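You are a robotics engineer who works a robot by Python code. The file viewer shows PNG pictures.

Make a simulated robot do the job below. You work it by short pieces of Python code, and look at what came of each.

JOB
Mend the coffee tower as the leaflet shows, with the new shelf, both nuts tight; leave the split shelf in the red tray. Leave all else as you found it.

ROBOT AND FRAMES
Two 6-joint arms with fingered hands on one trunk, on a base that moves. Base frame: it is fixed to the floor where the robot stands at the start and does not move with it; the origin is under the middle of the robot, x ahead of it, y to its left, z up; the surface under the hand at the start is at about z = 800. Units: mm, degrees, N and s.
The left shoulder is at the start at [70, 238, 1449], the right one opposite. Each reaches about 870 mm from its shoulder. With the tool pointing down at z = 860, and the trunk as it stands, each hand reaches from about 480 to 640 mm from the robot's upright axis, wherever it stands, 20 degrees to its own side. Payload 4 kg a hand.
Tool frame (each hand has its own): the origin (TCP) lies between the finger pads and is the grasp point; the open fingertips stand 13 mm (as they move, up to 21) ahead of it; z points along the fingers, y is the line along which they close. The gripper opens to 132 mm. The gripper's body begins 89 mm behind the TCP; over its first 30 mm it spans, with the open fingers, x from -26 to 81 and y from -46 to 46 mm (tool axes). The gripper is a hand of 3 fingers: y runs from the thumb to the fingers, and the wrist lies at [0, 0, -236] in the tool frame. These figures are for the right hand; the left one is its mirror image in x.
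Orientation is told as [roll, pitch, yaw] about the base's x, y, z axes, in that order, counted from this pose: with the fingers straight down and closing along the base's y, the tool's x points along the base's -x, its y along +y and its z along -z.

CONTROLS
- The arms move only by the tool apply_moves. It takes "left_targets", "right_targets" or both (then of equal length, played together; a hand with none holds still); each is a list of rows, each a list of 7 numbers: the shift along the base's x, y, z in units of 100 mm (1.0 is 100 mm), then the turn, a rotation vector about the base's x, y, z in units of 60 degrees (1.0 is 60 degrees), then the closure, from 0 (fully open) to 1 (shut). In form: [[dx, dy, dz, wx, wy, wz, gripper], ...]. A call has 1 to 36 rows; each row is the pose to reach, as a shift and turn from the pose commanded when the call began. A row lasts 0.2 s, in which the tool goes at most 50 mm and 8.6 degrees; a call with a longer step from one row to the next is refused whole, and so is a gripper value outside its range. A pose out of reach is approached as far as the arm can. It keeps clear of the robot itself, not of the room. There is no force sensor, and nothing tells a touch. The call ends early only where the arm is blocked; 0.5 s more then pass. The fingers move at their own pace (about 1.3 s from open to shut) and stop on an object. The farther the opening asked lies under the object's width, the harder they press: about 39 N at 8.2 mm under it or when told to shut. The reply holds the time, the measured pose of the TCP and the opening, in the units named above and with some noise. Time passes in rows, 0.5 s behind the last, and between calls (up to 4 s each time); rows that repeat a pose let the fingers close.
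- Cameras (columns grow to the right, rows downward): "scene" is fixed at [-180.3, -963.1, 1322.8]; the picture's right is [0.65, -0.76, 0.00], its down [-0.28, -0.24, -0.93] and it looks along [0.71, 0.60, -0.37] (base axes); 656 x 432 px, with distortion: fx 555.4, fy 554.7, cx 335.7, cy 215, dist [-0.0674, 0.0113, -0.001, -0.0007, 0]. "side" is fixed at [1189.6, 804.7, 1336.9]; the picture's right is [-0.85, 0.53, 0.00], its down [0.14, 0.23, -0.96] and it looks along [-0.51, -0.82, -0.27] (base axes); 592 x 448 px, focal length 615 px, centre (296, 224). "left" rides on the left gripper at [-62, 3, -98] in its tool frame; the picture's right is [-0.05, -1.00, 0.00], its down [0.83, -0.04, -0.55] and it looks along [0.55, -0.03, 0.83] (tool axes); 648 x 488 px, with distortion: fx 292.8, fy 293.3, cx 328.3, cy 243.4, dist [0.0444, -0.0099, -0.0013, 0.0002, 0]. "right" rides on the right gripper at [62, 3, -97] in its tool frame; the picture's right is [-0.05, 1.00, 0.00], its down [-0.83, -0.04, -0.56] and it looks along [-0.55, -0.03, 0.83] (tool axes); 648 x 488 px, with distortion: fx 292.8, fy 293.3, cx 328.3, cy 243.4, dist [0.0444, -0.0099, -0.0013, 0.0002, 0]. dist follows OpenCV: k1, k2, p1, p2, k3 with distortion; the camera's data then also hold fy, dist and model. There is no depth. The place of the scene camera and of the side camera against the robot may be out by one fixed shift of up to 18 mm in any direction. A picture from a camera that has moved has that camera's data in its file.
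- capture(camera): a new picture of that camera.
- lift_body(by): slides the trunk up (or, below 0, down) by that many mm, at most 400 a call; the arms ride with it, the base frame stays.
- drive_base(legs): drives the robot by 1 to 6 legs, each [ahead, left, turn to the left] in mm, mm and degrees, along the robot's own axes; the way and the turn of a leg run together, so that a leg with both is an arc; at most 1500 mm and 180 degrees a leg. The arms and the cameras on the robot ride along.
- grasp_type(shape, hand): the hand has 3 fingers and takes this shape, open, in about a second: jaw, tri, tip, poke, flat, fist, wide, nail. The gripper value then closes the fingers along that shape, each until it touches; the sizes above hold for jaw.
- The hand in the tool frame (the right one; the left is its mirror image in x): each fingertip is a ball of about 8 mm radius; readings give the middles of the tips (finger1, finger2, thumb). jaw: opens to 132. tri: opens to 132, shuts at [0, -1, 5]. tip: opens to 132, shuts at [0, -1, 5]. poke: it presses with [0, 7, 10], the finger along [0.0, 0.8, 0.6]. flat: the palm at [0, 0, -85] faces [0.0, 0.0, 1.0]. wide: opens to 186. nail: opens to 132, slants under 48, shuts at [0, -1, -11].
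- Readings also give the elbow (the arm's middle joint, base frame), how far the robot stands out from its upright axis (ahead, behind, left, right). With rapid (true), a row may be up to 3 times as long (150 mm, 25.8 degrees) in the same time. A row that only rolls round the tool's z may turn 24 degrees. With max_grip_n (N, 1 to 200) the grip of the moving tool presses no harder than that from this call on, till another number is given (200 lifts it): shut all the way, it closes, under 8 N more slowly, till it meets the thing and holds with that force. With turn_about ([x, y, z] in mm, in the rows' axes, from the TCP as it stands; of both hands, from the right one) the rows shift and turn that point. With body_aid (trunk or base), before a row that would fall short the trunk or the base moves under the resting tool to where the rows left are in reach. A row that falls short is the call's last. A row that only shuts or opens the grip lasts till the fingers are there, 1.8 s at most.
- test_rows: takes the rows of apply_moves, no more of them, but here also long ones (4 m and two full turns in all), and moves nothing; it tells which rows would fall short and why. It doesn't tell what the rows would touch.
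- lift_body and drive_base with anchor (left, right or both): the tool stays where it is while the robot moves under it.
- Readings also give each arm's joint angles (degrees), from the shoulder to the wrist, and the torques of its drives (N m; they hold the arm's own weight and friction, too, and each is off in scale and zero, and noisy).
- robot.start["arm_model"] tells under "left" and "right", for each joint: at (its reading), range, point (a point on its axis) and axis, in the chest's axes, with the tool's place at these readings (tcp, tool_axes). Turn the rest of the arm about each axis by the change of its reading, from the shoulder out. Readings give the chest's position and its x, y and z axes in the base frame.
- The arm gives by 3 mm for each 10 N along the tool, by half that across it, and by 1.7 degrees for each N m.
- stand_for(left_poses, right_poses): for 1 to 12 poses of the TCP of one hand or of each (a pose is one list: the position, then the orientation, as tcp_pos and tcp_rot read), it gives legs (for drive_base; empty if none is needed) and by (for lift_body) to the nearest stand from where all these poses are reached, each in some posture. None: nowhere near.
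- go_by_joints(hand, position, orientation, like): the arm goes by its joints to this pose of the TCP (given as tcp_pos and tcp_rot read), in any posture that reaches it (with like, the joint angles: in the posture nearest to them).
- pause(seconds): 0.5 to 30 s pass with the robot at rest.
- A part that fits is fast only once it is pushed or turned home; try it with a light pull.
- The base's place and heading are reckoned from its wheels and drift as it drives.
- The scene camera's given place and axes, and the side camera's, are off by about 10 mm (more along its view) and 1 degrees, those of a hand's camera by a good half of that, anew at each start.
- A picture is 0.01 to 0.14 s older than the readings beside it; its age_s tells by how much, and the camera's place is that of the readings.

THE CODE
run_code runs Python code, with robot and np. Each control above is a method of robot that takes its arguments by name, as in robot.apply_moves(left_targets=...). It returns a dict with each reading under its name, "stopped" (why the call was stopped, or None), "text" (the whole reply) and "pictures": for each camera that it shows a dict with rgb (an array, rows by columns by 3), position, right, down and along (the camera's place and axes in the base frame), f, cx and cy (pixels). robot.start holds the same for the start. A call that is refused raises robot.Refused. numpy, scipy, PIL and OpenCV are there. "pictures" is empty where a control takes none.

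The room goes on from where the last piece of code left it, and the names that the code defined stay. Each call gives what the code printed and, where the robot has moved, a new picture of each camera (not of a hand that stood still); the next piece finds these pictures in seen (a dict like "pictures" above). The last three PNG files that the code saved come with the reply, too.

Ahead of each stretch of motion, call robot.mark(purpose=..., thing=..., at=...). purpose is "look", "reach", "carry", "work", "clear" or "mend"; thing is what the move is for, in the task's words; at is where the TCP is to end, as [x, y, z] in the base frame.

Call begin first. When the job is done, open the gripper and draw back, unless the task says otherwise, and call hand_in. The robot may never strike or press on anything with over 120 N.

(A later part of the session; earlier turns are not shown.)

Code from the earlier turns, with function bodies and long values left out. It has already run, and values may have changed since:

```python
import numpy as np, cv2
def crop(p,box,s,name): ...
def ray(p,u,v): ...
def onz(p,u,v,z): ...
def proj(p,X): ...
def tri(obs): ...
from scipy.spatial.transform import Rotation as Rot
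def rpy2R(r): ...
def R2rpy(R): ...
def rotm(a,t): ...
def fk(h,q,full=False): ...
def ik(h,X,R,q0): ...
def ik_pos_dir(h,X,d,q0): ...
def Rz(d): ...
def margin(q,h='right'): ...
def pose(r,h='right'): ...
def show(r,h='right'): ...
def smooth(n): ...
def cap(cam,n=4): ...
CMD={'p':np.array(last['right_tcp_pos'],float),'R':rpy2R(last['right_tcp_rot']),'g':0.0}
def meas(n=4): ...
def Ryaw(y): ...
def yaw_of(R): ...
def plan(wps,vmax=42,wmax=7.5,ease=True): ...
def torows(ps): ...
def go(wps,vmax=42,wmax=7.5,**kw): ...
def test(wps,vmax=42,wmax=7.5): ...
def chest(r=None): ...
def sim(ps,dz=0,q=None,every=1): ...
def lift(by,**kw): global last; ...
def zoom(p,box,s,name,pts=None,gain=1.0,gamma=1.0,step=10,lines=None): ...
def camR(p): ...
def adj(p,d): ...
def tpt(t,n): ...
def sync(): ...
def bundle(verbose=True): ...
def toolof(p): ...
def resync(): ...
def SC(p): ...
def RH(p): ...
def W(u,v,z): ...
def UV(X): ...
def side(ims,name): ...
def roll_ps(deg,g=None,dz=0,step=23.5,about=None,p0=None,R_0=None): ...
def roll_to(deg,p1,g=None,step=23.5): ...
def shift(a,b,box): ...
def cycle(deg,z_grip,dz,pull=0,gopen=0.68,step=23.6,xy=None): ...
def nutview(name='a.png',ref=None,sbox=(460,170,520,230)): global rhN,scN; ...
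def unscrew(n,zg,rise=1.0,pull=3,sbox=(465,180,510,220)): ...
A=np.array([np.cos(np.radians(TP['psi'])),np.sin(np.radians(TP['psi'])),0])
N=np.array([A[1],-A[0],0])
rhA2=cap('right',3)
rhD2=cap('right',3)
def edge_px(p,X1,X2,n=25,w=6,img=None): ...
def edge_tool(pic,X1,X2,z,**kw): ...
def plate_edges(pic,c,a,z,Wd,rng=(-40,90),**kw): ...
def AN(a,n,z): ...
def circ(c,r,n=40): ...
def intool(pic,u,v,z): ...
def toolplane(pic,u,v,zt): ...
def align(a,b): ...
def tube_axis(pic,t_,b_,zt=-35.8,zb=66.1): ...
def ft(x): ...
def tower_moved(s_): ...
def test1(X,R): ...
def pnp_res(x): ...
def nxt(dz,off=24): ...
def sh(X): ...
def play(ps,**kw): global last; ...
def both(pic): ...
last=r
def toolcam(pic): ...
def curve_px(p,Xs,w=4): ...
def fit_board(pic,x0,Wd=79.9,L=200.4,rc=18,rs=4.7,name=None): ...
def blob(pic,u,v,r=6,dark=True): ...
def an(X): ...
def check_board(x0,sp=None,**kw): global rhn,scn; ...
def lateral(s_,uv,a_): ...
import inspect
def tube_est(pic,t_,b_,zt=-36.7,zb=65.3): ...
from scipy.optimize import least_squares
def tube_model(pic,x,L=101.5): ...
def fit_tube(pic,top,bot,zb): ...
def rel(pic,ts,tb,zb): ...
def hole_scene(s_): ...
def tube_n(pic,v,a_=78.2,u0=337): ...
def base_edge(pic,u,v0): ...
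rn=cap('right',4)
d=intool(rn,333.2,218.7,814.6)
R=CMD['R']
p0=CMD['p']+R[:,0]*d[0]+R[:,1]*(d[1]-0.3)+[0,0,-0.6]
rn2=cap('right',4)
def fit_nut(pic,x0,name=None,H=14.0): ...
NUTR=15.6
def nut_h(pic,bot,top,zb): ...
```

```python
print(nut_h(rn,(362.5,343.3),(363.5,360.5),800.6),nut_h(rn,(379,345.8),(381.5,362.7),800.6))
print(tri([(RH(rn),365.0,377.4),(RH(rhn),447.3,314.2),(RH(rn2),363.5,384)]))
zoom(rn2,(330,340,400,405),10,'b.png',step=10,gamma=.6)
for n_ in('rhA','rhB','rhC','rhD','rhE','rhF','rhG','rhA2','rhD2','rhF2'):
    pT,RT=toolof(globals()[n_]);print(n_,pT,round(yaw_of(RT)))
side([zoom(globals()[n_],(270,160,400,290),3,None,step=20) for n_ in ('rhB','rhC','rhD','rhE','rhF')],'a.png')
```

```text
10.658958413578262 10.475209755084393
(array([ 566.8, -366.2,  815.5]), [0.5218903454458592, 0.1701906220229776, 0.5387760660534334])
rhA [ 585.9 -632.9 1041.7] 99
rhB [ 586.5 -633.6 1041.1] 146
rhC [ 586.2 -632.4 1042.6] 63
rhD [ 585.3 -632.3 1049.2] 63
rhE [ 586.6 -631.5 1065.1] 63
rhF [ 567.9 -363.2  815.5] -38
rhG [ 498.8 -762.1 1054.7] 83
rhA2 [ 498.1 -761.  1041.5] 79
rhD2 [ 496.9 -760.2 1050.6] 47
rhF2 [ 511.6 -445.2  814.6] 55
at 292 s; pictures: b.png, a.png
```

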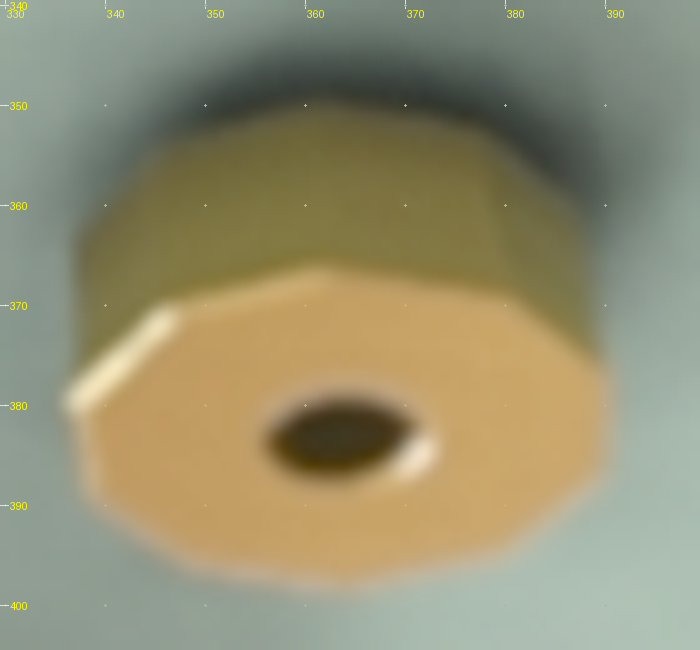

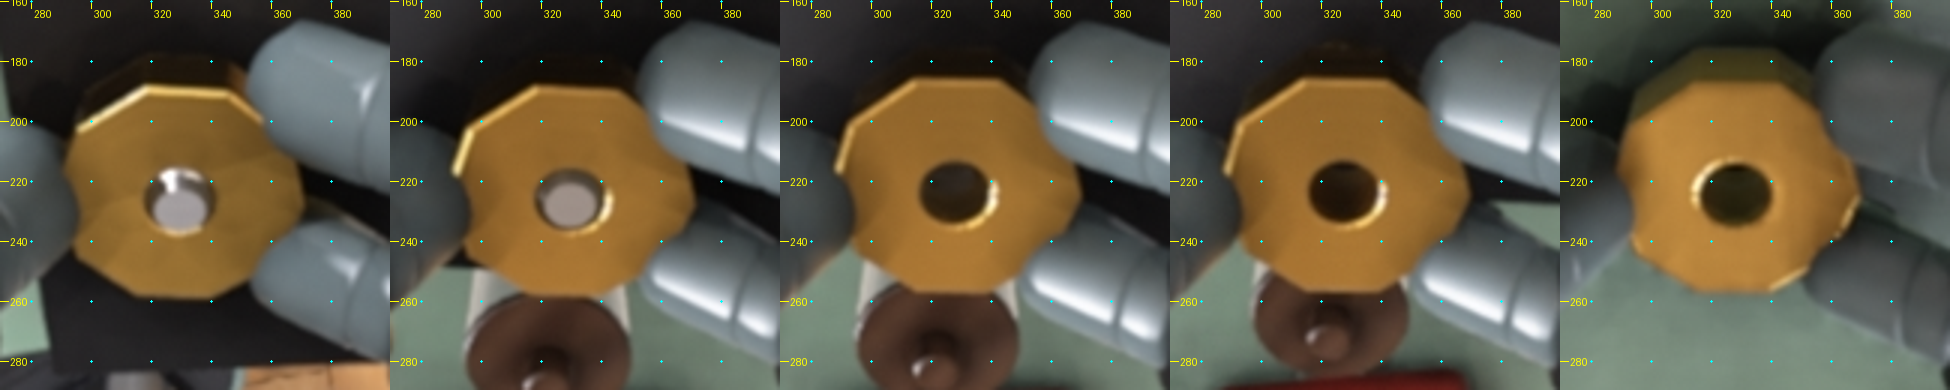

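```python
NUTR=14.9
xa,_=fit_nut(rn,[2,1.5,1.8,0,0,3,14.9],H=10.3)
xb,_=fit_nut(rn2,[-1.3,2.6,.5,0,0,10,14.9],H=10.3)
xe,_=fit_nut(rhD2,[0,-.5,1,0,0,18,14.9],H=10.3)
d=toolplane(rn2,336.6,228.7,.6);R=CMD['R']
RODN=AN(-78.0,0.1,0);RODF=AN(78.4,-0.4,0)
ph=RODN-R@np.r_[d[:2],0]+[0,0,1061];print(ph)
robot.mark(purpose="carry",thing="nut",at=[round(ph[0],1),round(ph[1],1),1045])
p0=CMD['p'].copy()
wp=[(p0+[0,0,14],None,None,12),(np.array([516,-505,965.]),None,None,44),(np.array([522,-600,1068.]),None,None,44),(np.array([516,-690,1080.]),None,None,40),(ph+[2,10,10],None,None,28),(ph+[0,1,5],None,None,10),(ph,None,None,4)]
sim(plan(wp),every=3)
go(wp)
rn3=cap('right',4);sn3=cap('scene',6);print(both(rn3))
xc,_=fit_nut(rn3,xb,H=10.3)
side([zoom(sn3,(525,195,580,260),11,None,step=5,gamma=.7),zoom(rn3,(260,160,400,290),5,None,step=20)],'a.png')
```

```text
nut [1.56, 1.62, 2.36, 0.93, -0.46, 5.85, 14.9] bottom [1.48, 1.45, 12.66] med 0.19
nut [-1.49, 2.49, 0.57, 1.61, -0.43, 9.72, 14.9] bottom [-1.57, 2.2, 10.86] med 0.17
nut [0.41, -0.56, -0.05, 2.0, -2.19, 8.49, 14.9] bottom [0.02, -0.92, 10.24] med 0.19
[ 500.  -764.5 1061. ]
0 [ 508.4 -445.9  821.1] 46 [   0.9   16.7   69.8   17.7  -71.5 -142.2] 0.0
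3 [ 513.5 -485.6  920.4] 46 [  -3.    28.4   88.2   28.5  -85.5 -137. ] 0.0
6 [ 519.5 -559.7 1024.3] 46 [  -3.5   49.4   95.    49.4  -89.8 -132.3] 0.0
9 [ 517.8 -662.8 1076.4] 46 [  -2.7   65.    83.8   65.5  -84.7 -141.8] 0.0
12 [ 502.7 -751.1 1071.5] 46 [   4.6   64.5   64.4   64.9  -83.5 -159.3] 0.0
15 [ 500.  -764.5 1061. ] 46 [   7.7   62.5   59.2   62.4  -83.2 -163.3] 0.0
t 296.0 stop None pos [502.2, -766.4, 1061.1] rot [0.2, -0.3, 45.9] w 21.4 q [7.7, 62.7, 0.0, 59.8, 62.5, -83.5, -162.9] chest [118.0, -79.9, 1489.3]
   err [ 2.2 -1.9  0.1] [ 0.4 -0.1 -0.1]
(array([ 502.5, -766.5, 1061.3]), array([[-0.7, -0.7, -0. ],
       [-0.7,  0.7,  0. ],
       [-0. ,  0. , -1. ]]))
nut [-0.99, 2.12, -0.07, 1.5, -0.4, 10.43, 14.9] bottom [-1.06, 1.85, 10.23] med 0.25
at 296 s; pictures: scene, right, side, a.png
```

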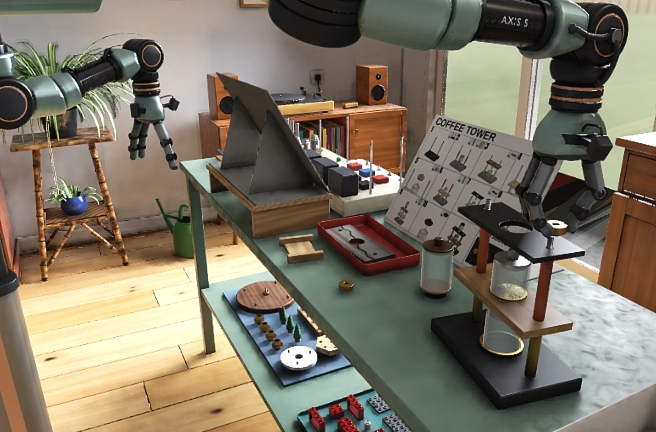

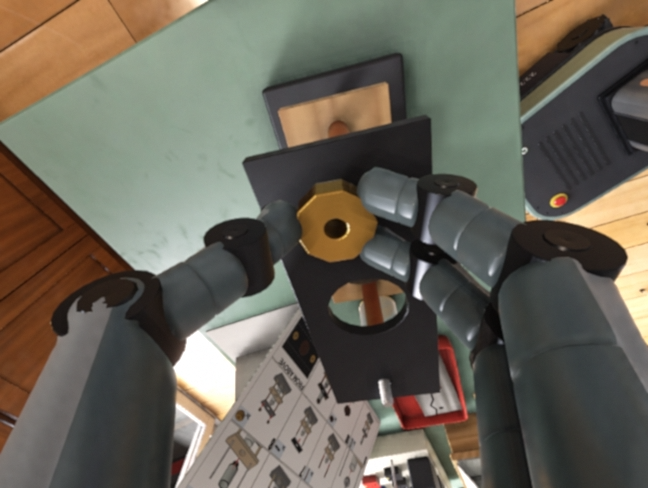

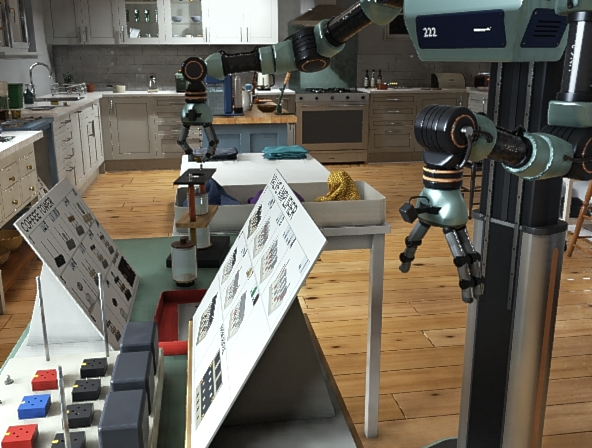

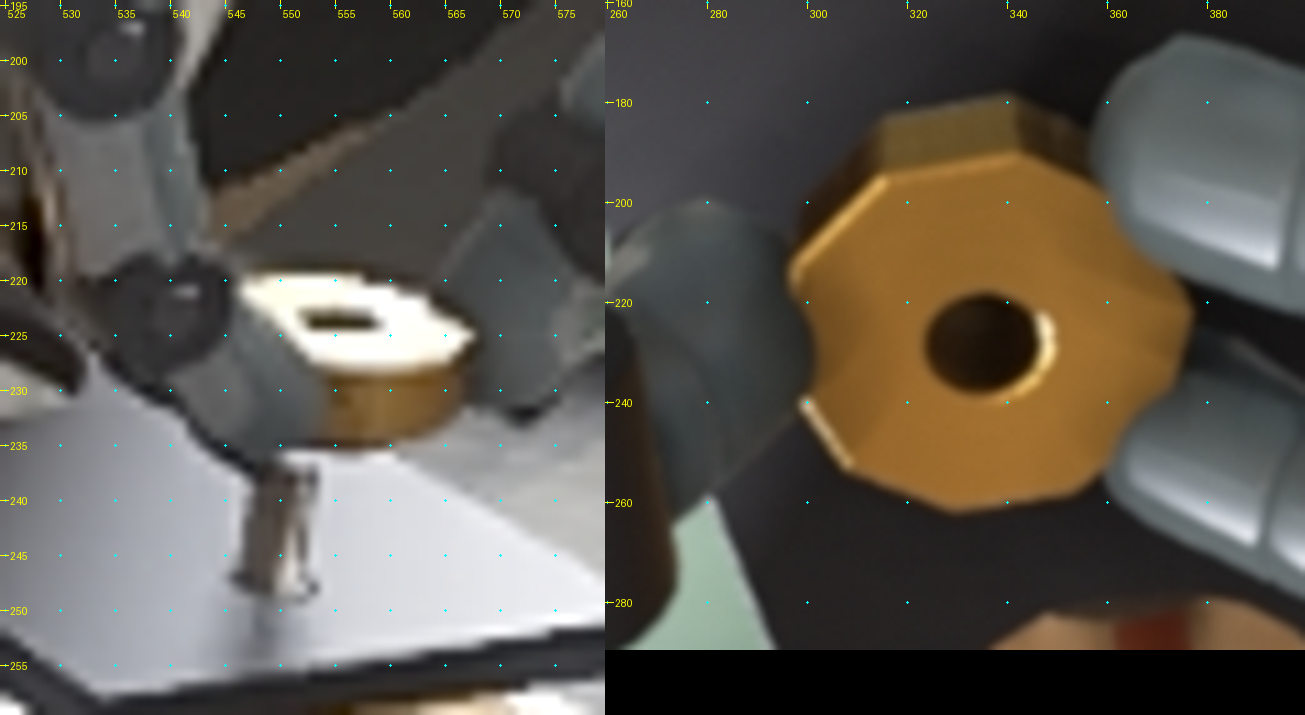

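```python
def fit_plate(pic,name=None,z=1026.7):
    """plate pose (a,n,yaw,z) in the picture's own frame, level in the world"""
    p=RH(pic);x=np.array([0,0,0,z],float);th=np.linspace(0,2*np.pi,36,endpoint=False)
    def T(x,Q):
        c,s=np.cos(np.radians(x[2])),np.sin(np.radians(x[2]));return np.array([AN(x[0]+c*a-s*n,x[1]+s*a+c*n,x[3]) for a,n in Q])
    s1=np.linspace(-96,96,40);s2=np.linspace(-36,36,16)
    Cs=[np.c_[s1,0*s1+39.6],np.c_[s1,0*s1-39.6],np.c_[0*s2-99.95,s2],np.c_[0*s2+99.95,s2],np.c_[23.55*np.cos(th),23.55*np.sin(th)]]
    g=cv2.GaussianBlur(pic['rgb'].astype(np.float32),(0,0),1)
    for w in(9,4,2.5):
        D=[];M=[]
        for Q in Cs:
            e=curve_px(p,T(x,Q),w);D.append(e);uv=proj(p,T(x,Q))
            M.append((e[:,2]>2.5)&(uv[:,0]>5)&(uv[:,0]<640)&(uv[:,1]>5)&(uv[:,1]<482)&~((uv[:,1]>165)&(uv[:,1]<285)))
        def f(x):
            r=[]
            for Q,e,m in zip(Cs,D,M):
                uv=proj(p,T(x,Q));t=np.gradient(uv,axis=0);t/=np.linalg.norm(t,axis=1)[:,None];r.append((((uv-e[:,:2])*np.c_[-t[:,1],t[:,0]]).sum(1))[m])
            return np.concatenate(r)
        s=least_squares(f,x,loss='cauchy',f_scale=.5);x=s.x
    hn,hf=T(x,[(-78.2,0),(78.2,0)]);print('plate',x.round(2).tolist(),'med',np.median(abs(s.fun)).round(2),len(s.fun))
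    if name: zoom(pic,(220,90,470,420),3,name,step=20,pts=np.vstack([e[m,:2] for e,m in zip(D,M)]),lines=[proj(p,T(x,Q)) for Q in Cs])
    return hn,hf
hn,hf=fit_plate(rn3,'a.png');pT,RT=toolof(rn3)
nutw=pT+RT@np.array([-1.3,2.05,10.5]);print('nut',an(nutw),'hole',an(hn),'nut-hole',an(nutw)-an(hn))
print('scene nut',lateral(sn3,(555.5,223.7),-78.2),'rod',lateral(sn3,(549.6,243),-78.2),'plate hole',lateral(sn3,(549.5,248),-78.2))
hn2,_=fit_plate(rhD2);pT2,RT2=toolof(rhD2);print('check on old picture, nut on the rod:',an(pT2+RT2@np.array([0,-.7,10.5]))-an(hn2))
```

```text
plate [-1.4, 0.29, -0.29, 1027.45] med 0.3 110
nut [ -78.4    4.1 1051. ] hole [ -79.6    0.7 1027.5] nut-hole [ 1.2  3.4 23.5]
scene nut (-3.6, 1059.8) rod (0.15, 1031.9) plate hole (-0.64, 1024.9)
plate [0.3, -1.36, -0.2, 1026.73] med 0.33 122
check on old picture, nut on the rod: [-0.3 -0.8 13.3]
at 296 s; pictures: a.png
```

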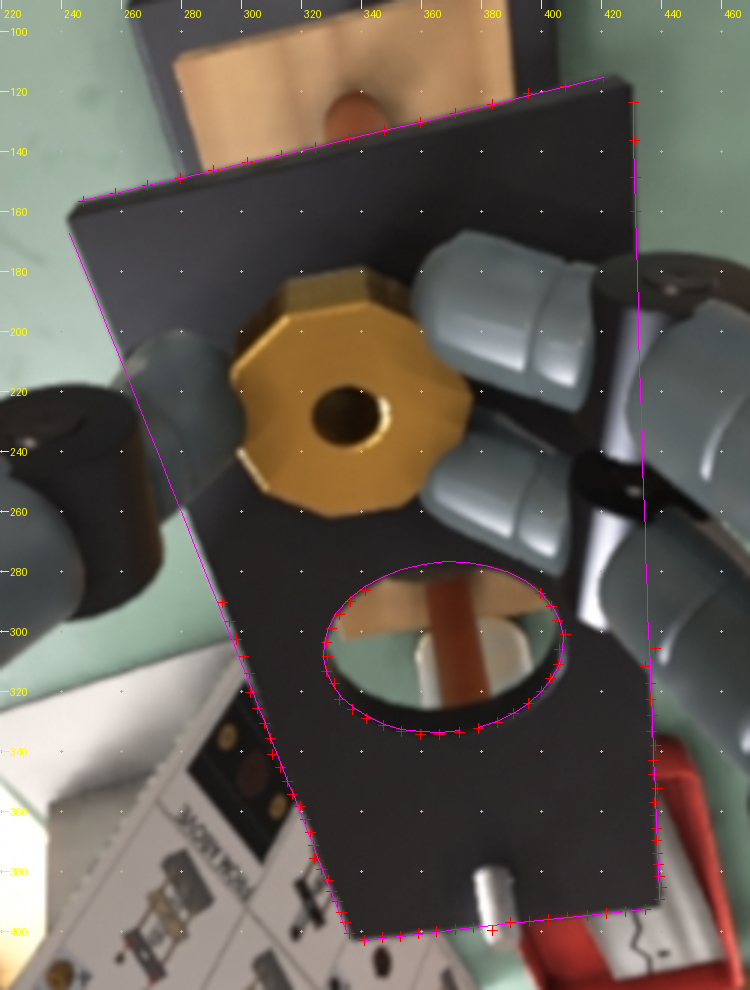

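```python
def fit_plate(pic,name=None,z=1026.7):
    p=RH(pic);x=np.array([0,0,0,z],float);th=np.linspace(0,2*np.pi,36,endpoint=False);cam=an(np.array(p['position']))
    def T(x,Q):
        c,s=np.cos(np.radians(x[2])),np.sin(np.radians(x[2]));return np.array([AN(x[0]+c*a-s*n,x[1]+s*a+c*n,x[3]+h) for a,n,h in Q])
    s1=np.linspace(-96,96,40);s2=np.linspace(-36,36,16);o1=np.ones(40);o2=np.ones(16)
    Cs=[np.c_[s1,o1*39.6,-6.6*o1*(cam[1]>39.6)],np.c_[s1,-o1*39.6,-6.6*o1*(cam[1]<-39.6)],np.c_[-o2*99.95,s2,-6.6*o2*(cam[0]<-100)],np.c_[o2*99.95,s2,-6.6*o2*(cam[0]>100)],np.c_[23.55*np.cos(th),23.55*np.sin(th),0*th]]
    for w in(9,4,2.5):
        D=[];M=[]
        for Q in Cs:
            uv=proj(p,T(x,Q));ok=(uv[:,0]>5)&(uv[:,0]<640)&(uv[:,1]>5)&(uv[:,1]<482)&~((uv[:,1]>165)&(uv[:,1]<285))&((T(x,Q)-p['position'])@p['along']>40)
            e=curve_px(p,T(x,Q),w);D.append(np.nan_to_num(e));M.append((D[-1][:,2]>2.5)&ok)
        def f(x):
            r=[]
            for Q,e,m in zip(Cs,D,M):
                uv=proj(p,T(x,Q));t=np.gradient(uv,axis=0);t/=np.linalg.norm(t,axis=1)[:,None];r.append((((uv-e[:,:2])*np.c_[-t[:,1],t[:,0]]).sum(1))[m])
            return np.concatenate(r)
        s=least_squares(f,x,loss='cauchy',f_scale=.5);x=s.x
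    hn,hf=T(x,[(-78.2,0,0),(78.2,0,0)]);print('plate',x.round(2).tolist(),'med',np.median(abs(s.fun)).round(2),len(s.fun))
    if name: zoom(pic,(180,40,490,420),3,name,step=20,pts=np.vstack([e[m,:2] for e,m in zip(D,M)]))
    return hn,hf
hn,hf=fit_plate(rn3);pT,RT=toolof(rn3);print('nut-hole',an(nutw)-an(hn))
print('far rod tip',an(onz(RH(rn3),386.5,400.5,hf[2]+15.6)),'far hole',an(hf))
hn2,_=fit_plate(rhD2);print('old',an(pT2+RT2@np.array([0,-.7,10.5]))-an(hn2))
hn2,_=fit_plate(rhA2);pT2,RT2=toolof(rhA2);x_,b_=fit_nut(rhA2,[0,-.7,1,0,0,18,14.9],H=10.3);print('old tight',an(pT2+RT2@x_[:3])-an(hn2))
sd7=cap('side',12);zoom(sd7,(180,145,225,190),14,'b.png',step=5,gamma=.8)
zoom(sn3,(535,215,570,255),22,'a.png',step=5,gamma=1.2)
```

```text
plate [0.4, 0.14, -0.24, 1026.43] med 0.31 111
nut-hole [-0.6  3.6 24.5]
far rod tip [  74.8   -0.3 1042. ] far hole [  78.6   -0.2 1026.4]
plate [0.35, -1.38, -0.21, 1026.68] med 0.3 123
old [-0.3 -0.8 13.4]
plate [0.71, -0.17, -0.08, 1026.44] med 0.11 118
nut [0.53, -1.14, -0.56, 0.33, -0.8, 7.1, 14.9] bottom [0.38, -1.2, 9.73] med 0.22
old tight [-0.5  0.2 15.6]
at 296 s; pictures: b.png, a.png
```

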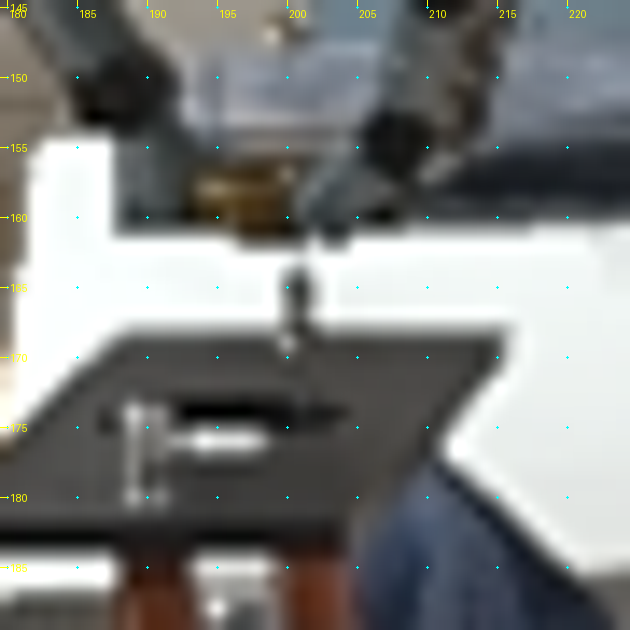

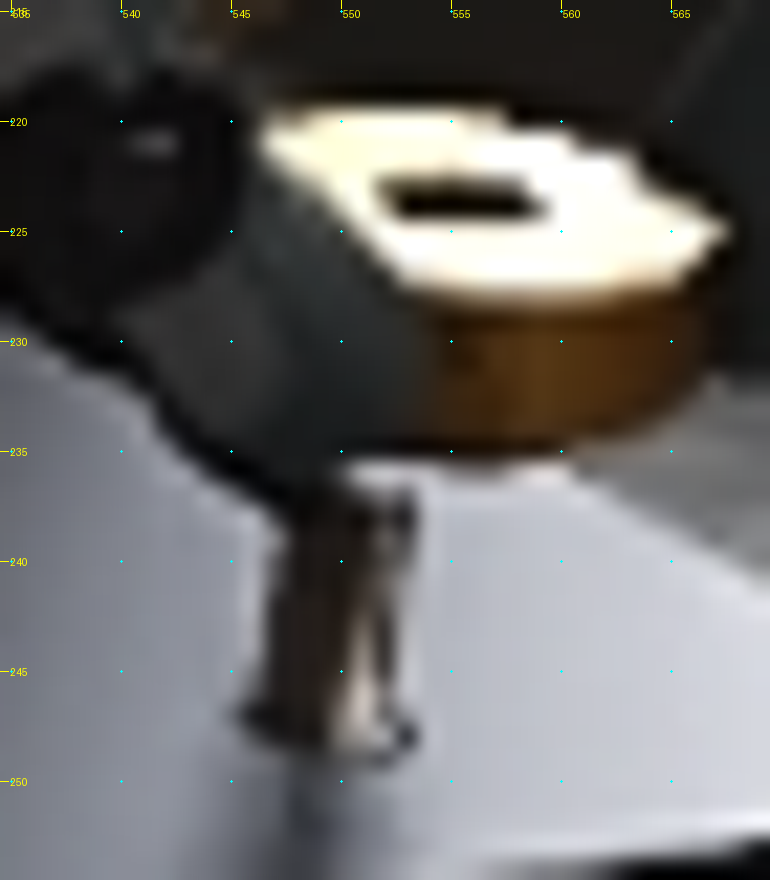

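```python
p1=CMD['p']+0.4*A-3.9*N+[0,0,-2.5]
go([(p1,None,None,1.8)])
def nut_rel(a_,x0,box):
    global rn4,sn4
    rn4=cap('right',4);sn4=cap('scene',6);pT,RT=toolof(rn4);x_,b_=fit_nut(rn4,x0,H=10.3);hn,hf=fit_plate(rn4);h=hn if a_<0 else hf
    d=toolplane(rn4,*proj(toolcam(rn4),x_[:3])[0],ZT)
    print('tcp',an(pT),'nut top in tool',d,'nut-hole',(an(pT+RT@(d+[0,0,10]))-an(h)).round(2))
    side([zoom(sn4,box,14,None,step=5,gamma=1.0),zoom(rn4,(270,160,400,290),5,None,step=20)],'a.png');tower_moved(sn4);return x_
ZT=0.4
xd=nut_rel(-1,xc,(530,210,575,258))
```

```text
t 297.3 stop None pos [498.3, -763.1, 1058.6] rot [0.2, -0.3, 45.9] w 21.4 q [5.0, 63.7, 0.0, 61.8, 64.5, -82.4, -161.5] chest [117.9, -80.0, 1489.3]
   err [ 1.3 -1.1  0.1] [ 0.4 -0.1 -0.1]
nut [-1.01, 2.08, -0.04, 1.5, -0.44, 10.85, 14.9] bottom [-1.08, 1.81, 10.26] med 0.3
plate [0.83, -0.02, -0.18, 1026.01] med 0.21 113
tcp [ -78.9   -0.2 1059.3] nut top in tool [-1.3  2.1  0.4] nut-hole [ 0.1 -2.3 22.9]
base corners shift px [[-0.10000000149011612, -0.03999999910593033], [-0.10000000149011612, -0.029999999329447746]]
at 297 s; pictures: scene, right, side, a.png
```

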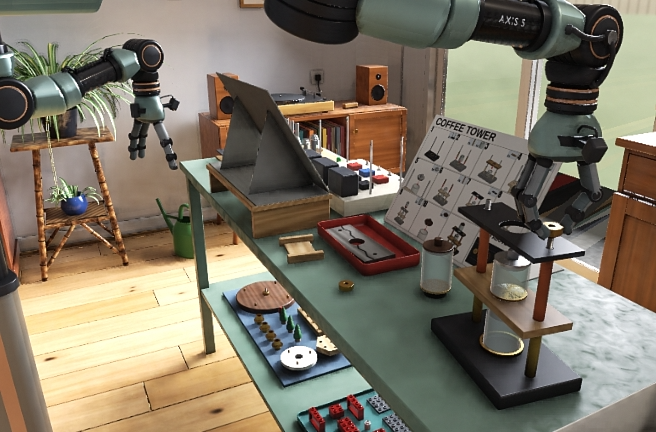

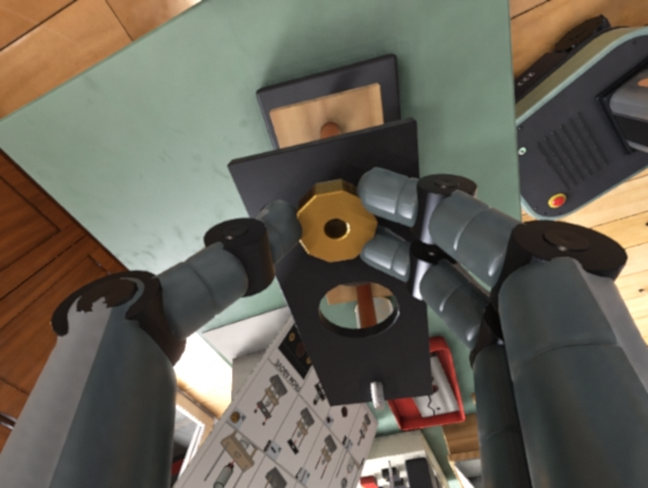

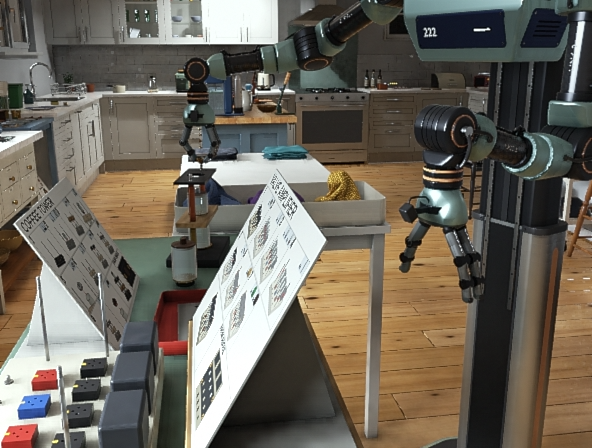

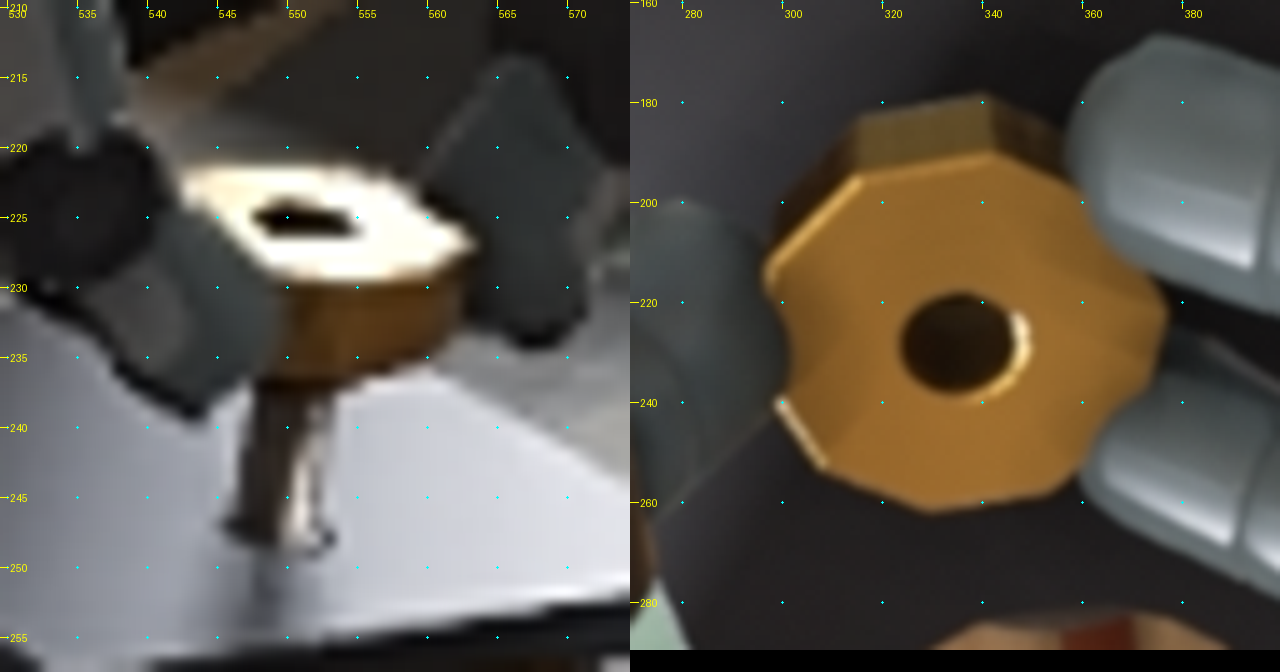

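```python
p1=CMD['p']-0.3*A+1.2*N
go([(p1+[0,0,-0.7],None,None,0.8),([p1[0],p1[1],1051],None,None,1.6)])
xd=nut_rel(-1,xd,(530,210,575,258))
```

```text
t 299.2 stop None pos [498.6, -764.3, 1050.5] rot [0.3, -0.3, 45.9] w 21.3 q [6.6, 62.1, 0.0, 59.7, 62.6, -82.2, -162.9] chest [117.9, -80.0, 1489.3]
   err [ 0.8 -1.4 -0.5] [ 0.4  0.  -0.1]
nut [-1.01, 2.04, -0.01, 1.61, -0.61, 11.04, 14.9] bottom [-1.12, 1.75, 10.29] med 0.23
plate [-0.11, 0.85, -0.27, 1025.71] med 0.26 122
tcp [ -81.     2.3 1050. ] nut top in tool [-1.3  2.   0.4] nut-hole [-1.1 -0.8 13.9]
base corners shift px [[-0.10000000149011612, -0.03999999910593033], [-0.11999999731779099, -0.009999999776482582]]
at 299 s; pictures: scene, right, side, a.png
```

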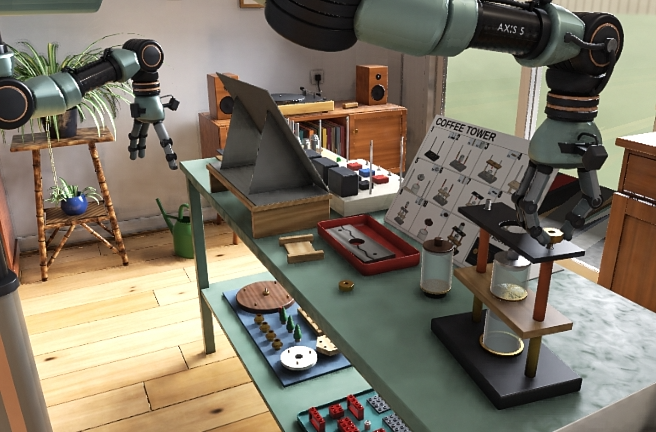

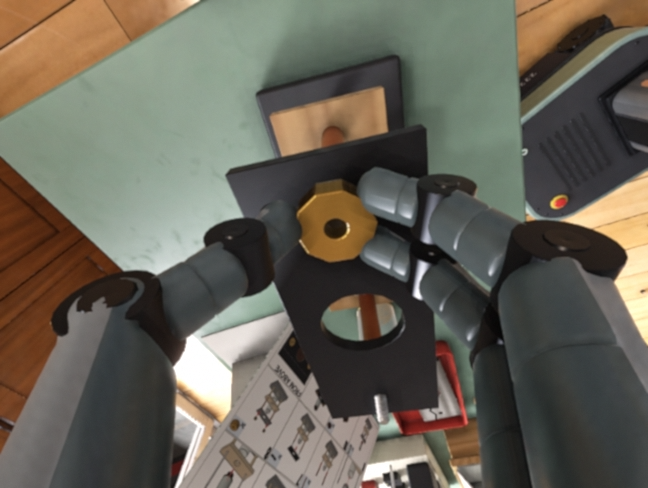

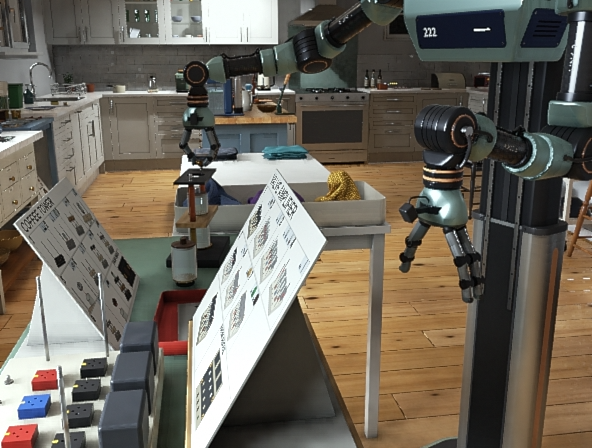

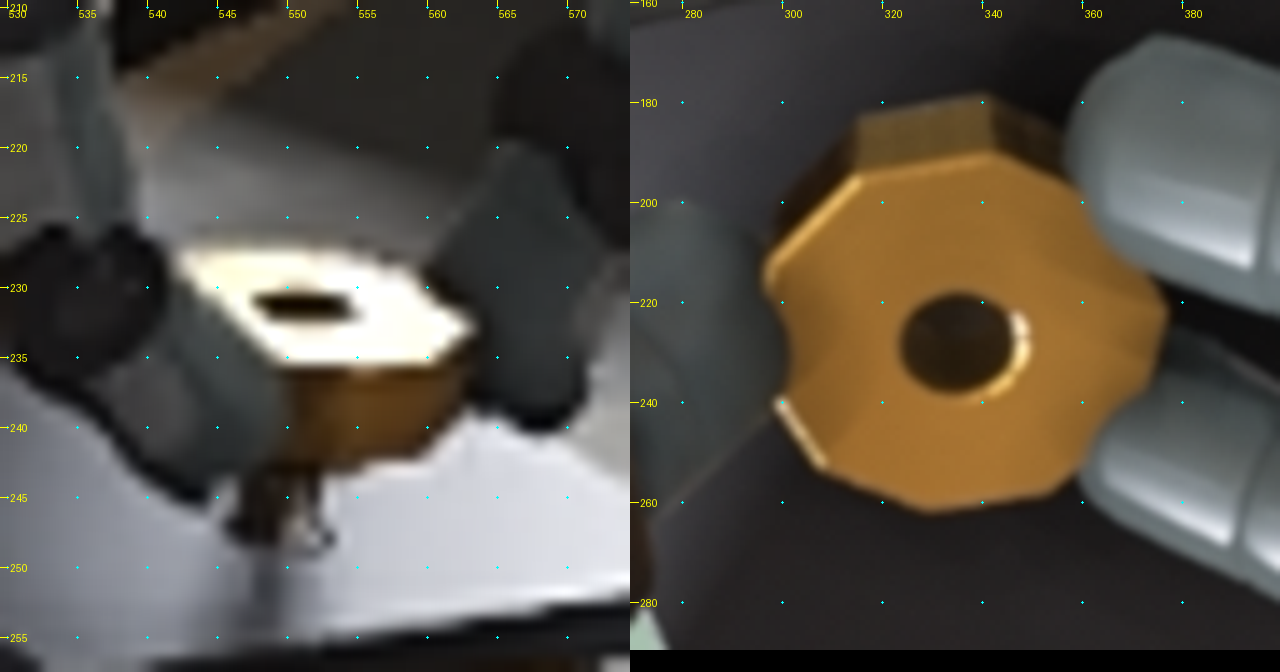

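```python
p1=CMD['p']+0.3*A
go([([p1[0],p1[1],1043.8],None,None,1.8)])
xd=nut_rel(-1,xd,(530,215,575,263));print(last['right_joint torques'],last["right joints allow a turn about the tool's z of"])
```

```text
t 300.7 stop None pos [499.6, -763.9, 1045.9] rot [0.2, -0.3, 45.9] w 21.5 q [7.2, 61.3, 0.0, 58.9, 61.7, -82.0, -163.4] chest [117.6, -79.4, 1489.4]
   err [ 1.7 -1.2  2.1] [ 0.4 -0.1 -0.1]
nut [-1.05, 1.85, -0.46, 0.39, -0.84, 10.99, 14.9] bottom [-1.2, 1.77, 9.84] med 0.2
plate [1.33, -1.36, -0.27, 1026.37] med 0.24 121
tcp [ -78.9   -0.2 1045.8] nut top in tool [-1.6  1.8  0.4] nut-hole [-0.2 -0.7  9. ]
base corners shift px [[-0.10999999940395355, -0.03999999910593033], [-0.10999999940395355, -0.0]]
[3.37, 15.0, -1.18, 1.16, -0.08, 0.21, -0.04] [330.0, 0.0]
at 301 s; pictures: scene, right, side, a.png
```

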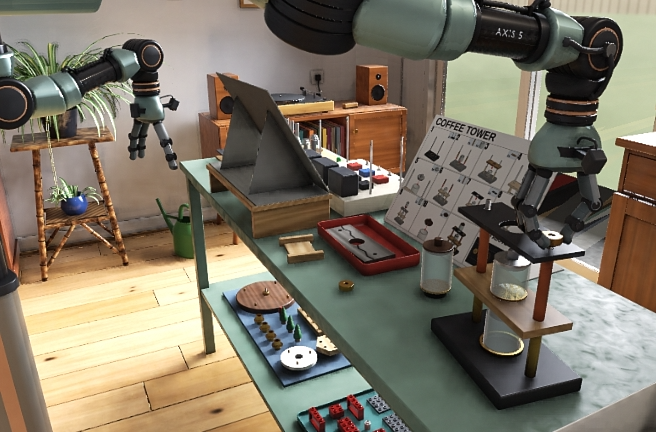

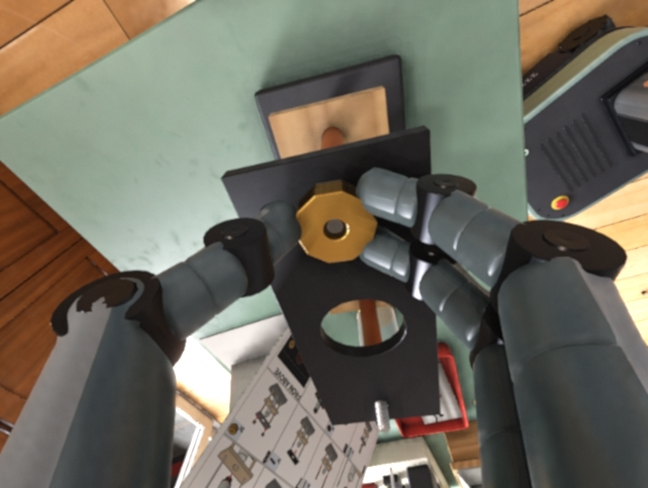

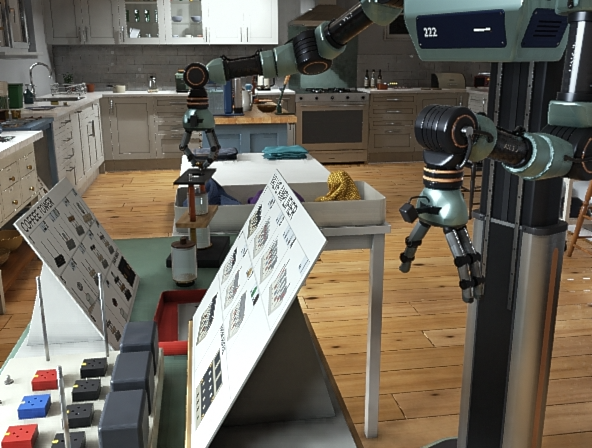

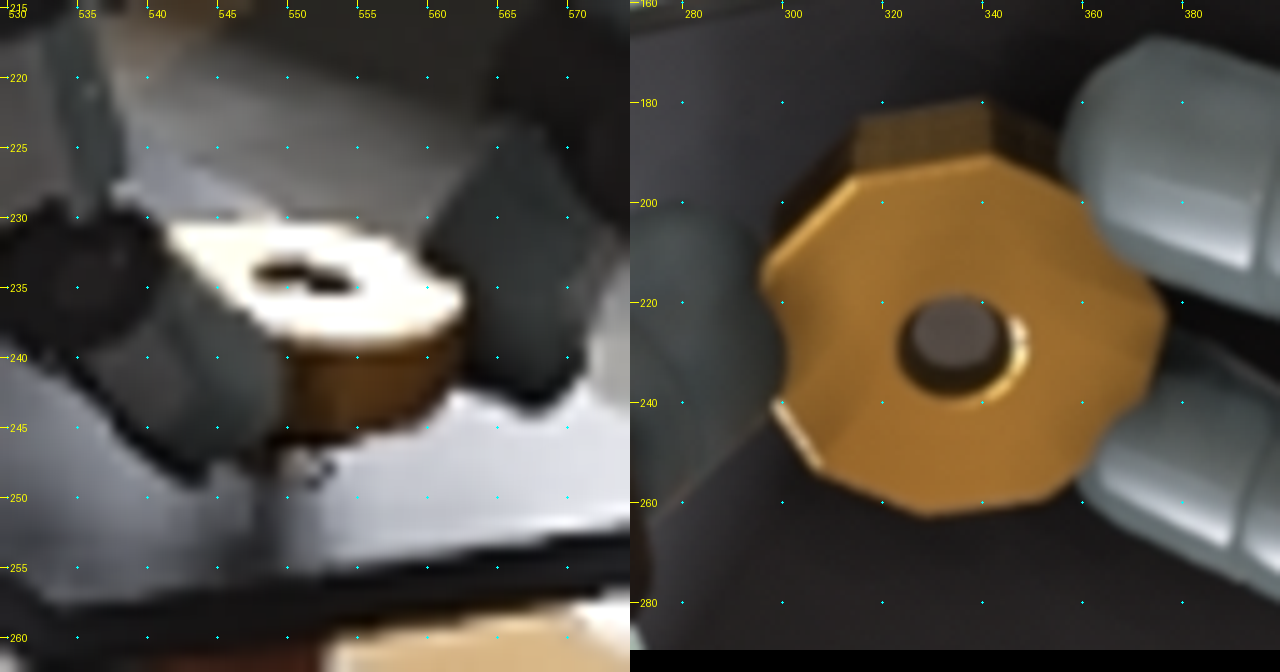

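```python
robot.mark(purpose="work",thing="nut",at=[497.4,-760.3,1040.7])
R=CMD['R'];AX=CMD['p']+R@np.array([-1.2,1.8,0]);print(AX)
ps=roll_ps(-324,dz=-0.6,about=AX)
play(ps)
nutview('a.png',sbox=(525,215,585,270))
```

```text
[ 497.5 -760.5 1043.8]
t 303.9 stop None pos [499.0, -762.6, 1044.4] rot [0.0, -0.3, 81.9] w 21.6 q [7.8, 60.9, 0.0, 58.5, 61.1, -82.2, 160.5] chest [117.6, -79.4, 1489.3]
   err [-0.1 -0.6  1.2] [ 0.3 -0.  -0.1]
tcp [ 499.7 -763.  1043.7] [[12.0, 17.2, 3.8], [-12.2, 18.2, 5.5], [0.6, -19.3, 3.6]] [4.31, 15.46, -1.42, 1.81, 0.21, 0.42, 0.12]
base corners shift px [[-0.10000000149011612, -0.029999999329447746], [-0.11999999731779099, -0.019999999552965164]]
at 304 s; pictures: scene, right, side, a.png
```

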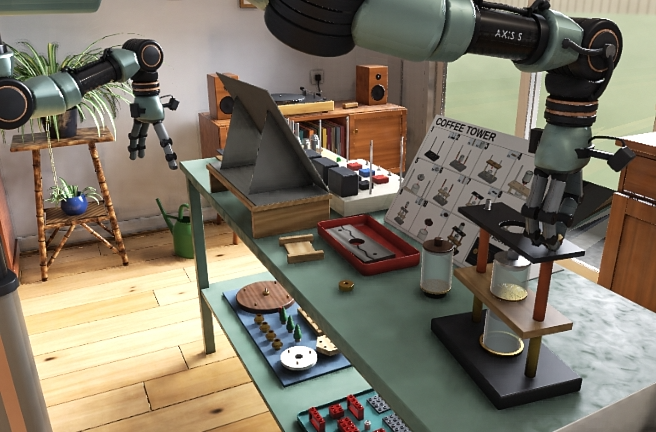

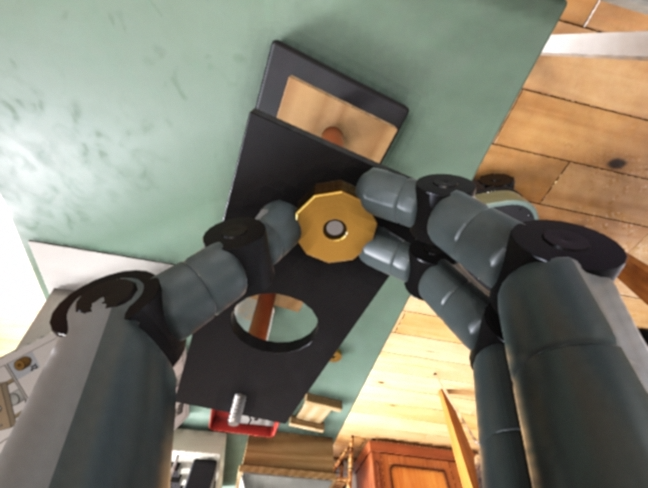

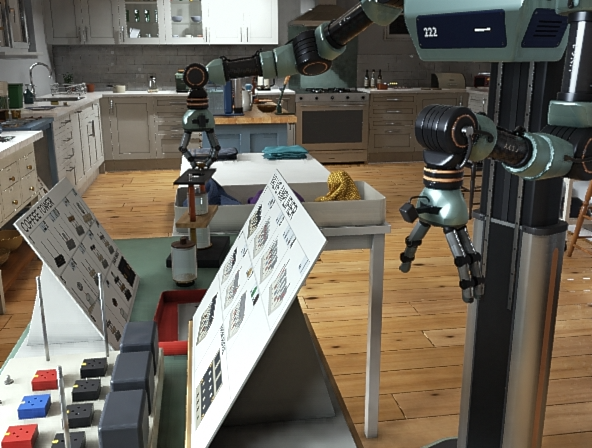

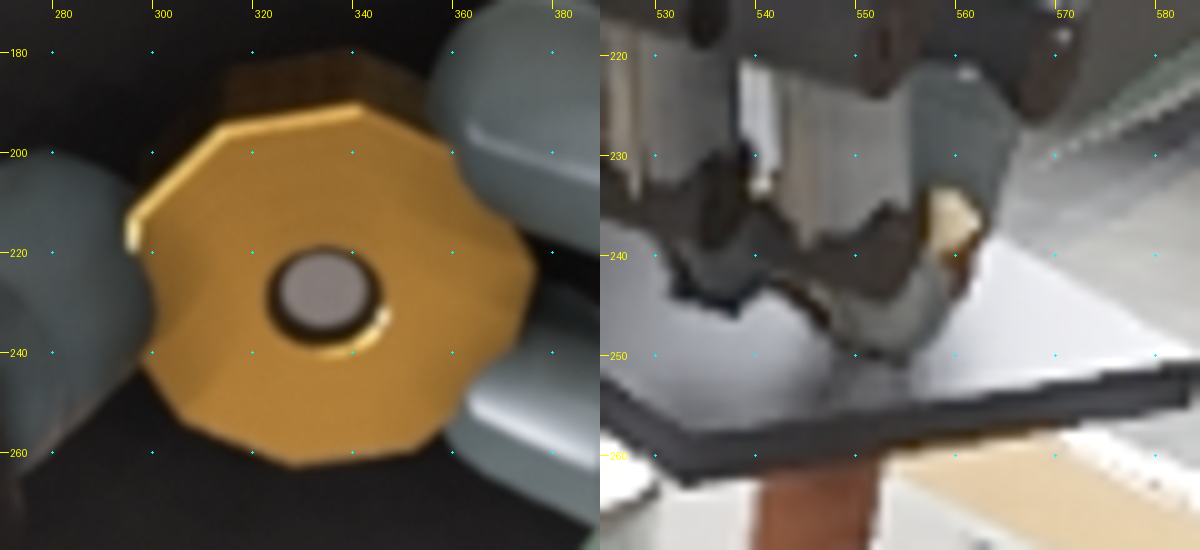

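```python
def cyc(deg,xy,z_grip,dz,back=324,gopen=0.68,step=23.6):
    p=CMD['p'].copy();R=CMD['R'];ps=[(p.copy(),R,gopen)]
    bk=roll_ps(back,g=gopen,step=step);n=len(bk);tgt=np.array([xy[0],xy[1],z_grip])
    bk=[(p+(tgt-p)*min(1,(i+1)/(n-4)),r_,g) for i,(q,r_,g) in enumerate(bk)];ps+=bk
    p1,R1,_=bk[-1];ps.append((p1,R1,1.0))
    return ps+(roll_ps(deg,g=1.0,dz=dz,step=step,p0=p1,R_0=R1) if deg else [])
def tip_px(pic,x0):
    x_,_=fit_nut(pic,x0,H=10.3);c=proj(toolcam(pic),x_[:3])[0];return x_,c
XYN=(497.7,-760.7)
play(cyc(-324,XYN,1044.2,-1.1));print(last['right_joint torques'])
ra1=cap('right',3)
play(cyc(-324,XYN,1043.1,-1.1))
nutview('b.png',sbox=(525,215,585,270))
side([zoom(p_,(280,175,385,275),5,None,step=10) for p_ in (ra1,rhN,rhA2)],'a.png')
```

```text
t 312.8 stop None pos [499.1, -761.1, 1042.8] rot [0.1, -0.3, 81.9] w 20.2 q [7.1, 61.1, 0.0, 59.0, 61.6, -82.1, 160.9] chest [117.6, -79.1, 1490.0]
   err [ 1.4 -0.4 -0.3] [ 0.3  0.1 -0.1]
[4.66, 20.28, -1.27, 2.2, -0.38, 0.66, 0.08]
t 321.1 stop None pos [498.4, -761.4, 1041.2] rot [0.4, -0.2, 82.3] w 20.8 q [6.8, 61.0, 0.0, 59.4, 61.4, -82.0, 161.0] chest [118.3, -81.8, 1489.7]
   err [ 0.7 -0.7 -0.8] [0.3 0.4 0.3]
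tcp [ 499.9 -760.5 1041.6] [[12.1, 17.2, 5.5], [-12.2, 15.4, 5.1], [-0.4, -20.0, 3.9]] [5.51, 20.18, -1.21, 2.48, -0.28, 0.65, 0.1]
base corners shift px [[-0.14000000059604645, -0.03999999910593033], [-0.11999999731779099, -0.009999999776482582]]
at 321 s; pictures: scene, right, side, b.png, a.png
```

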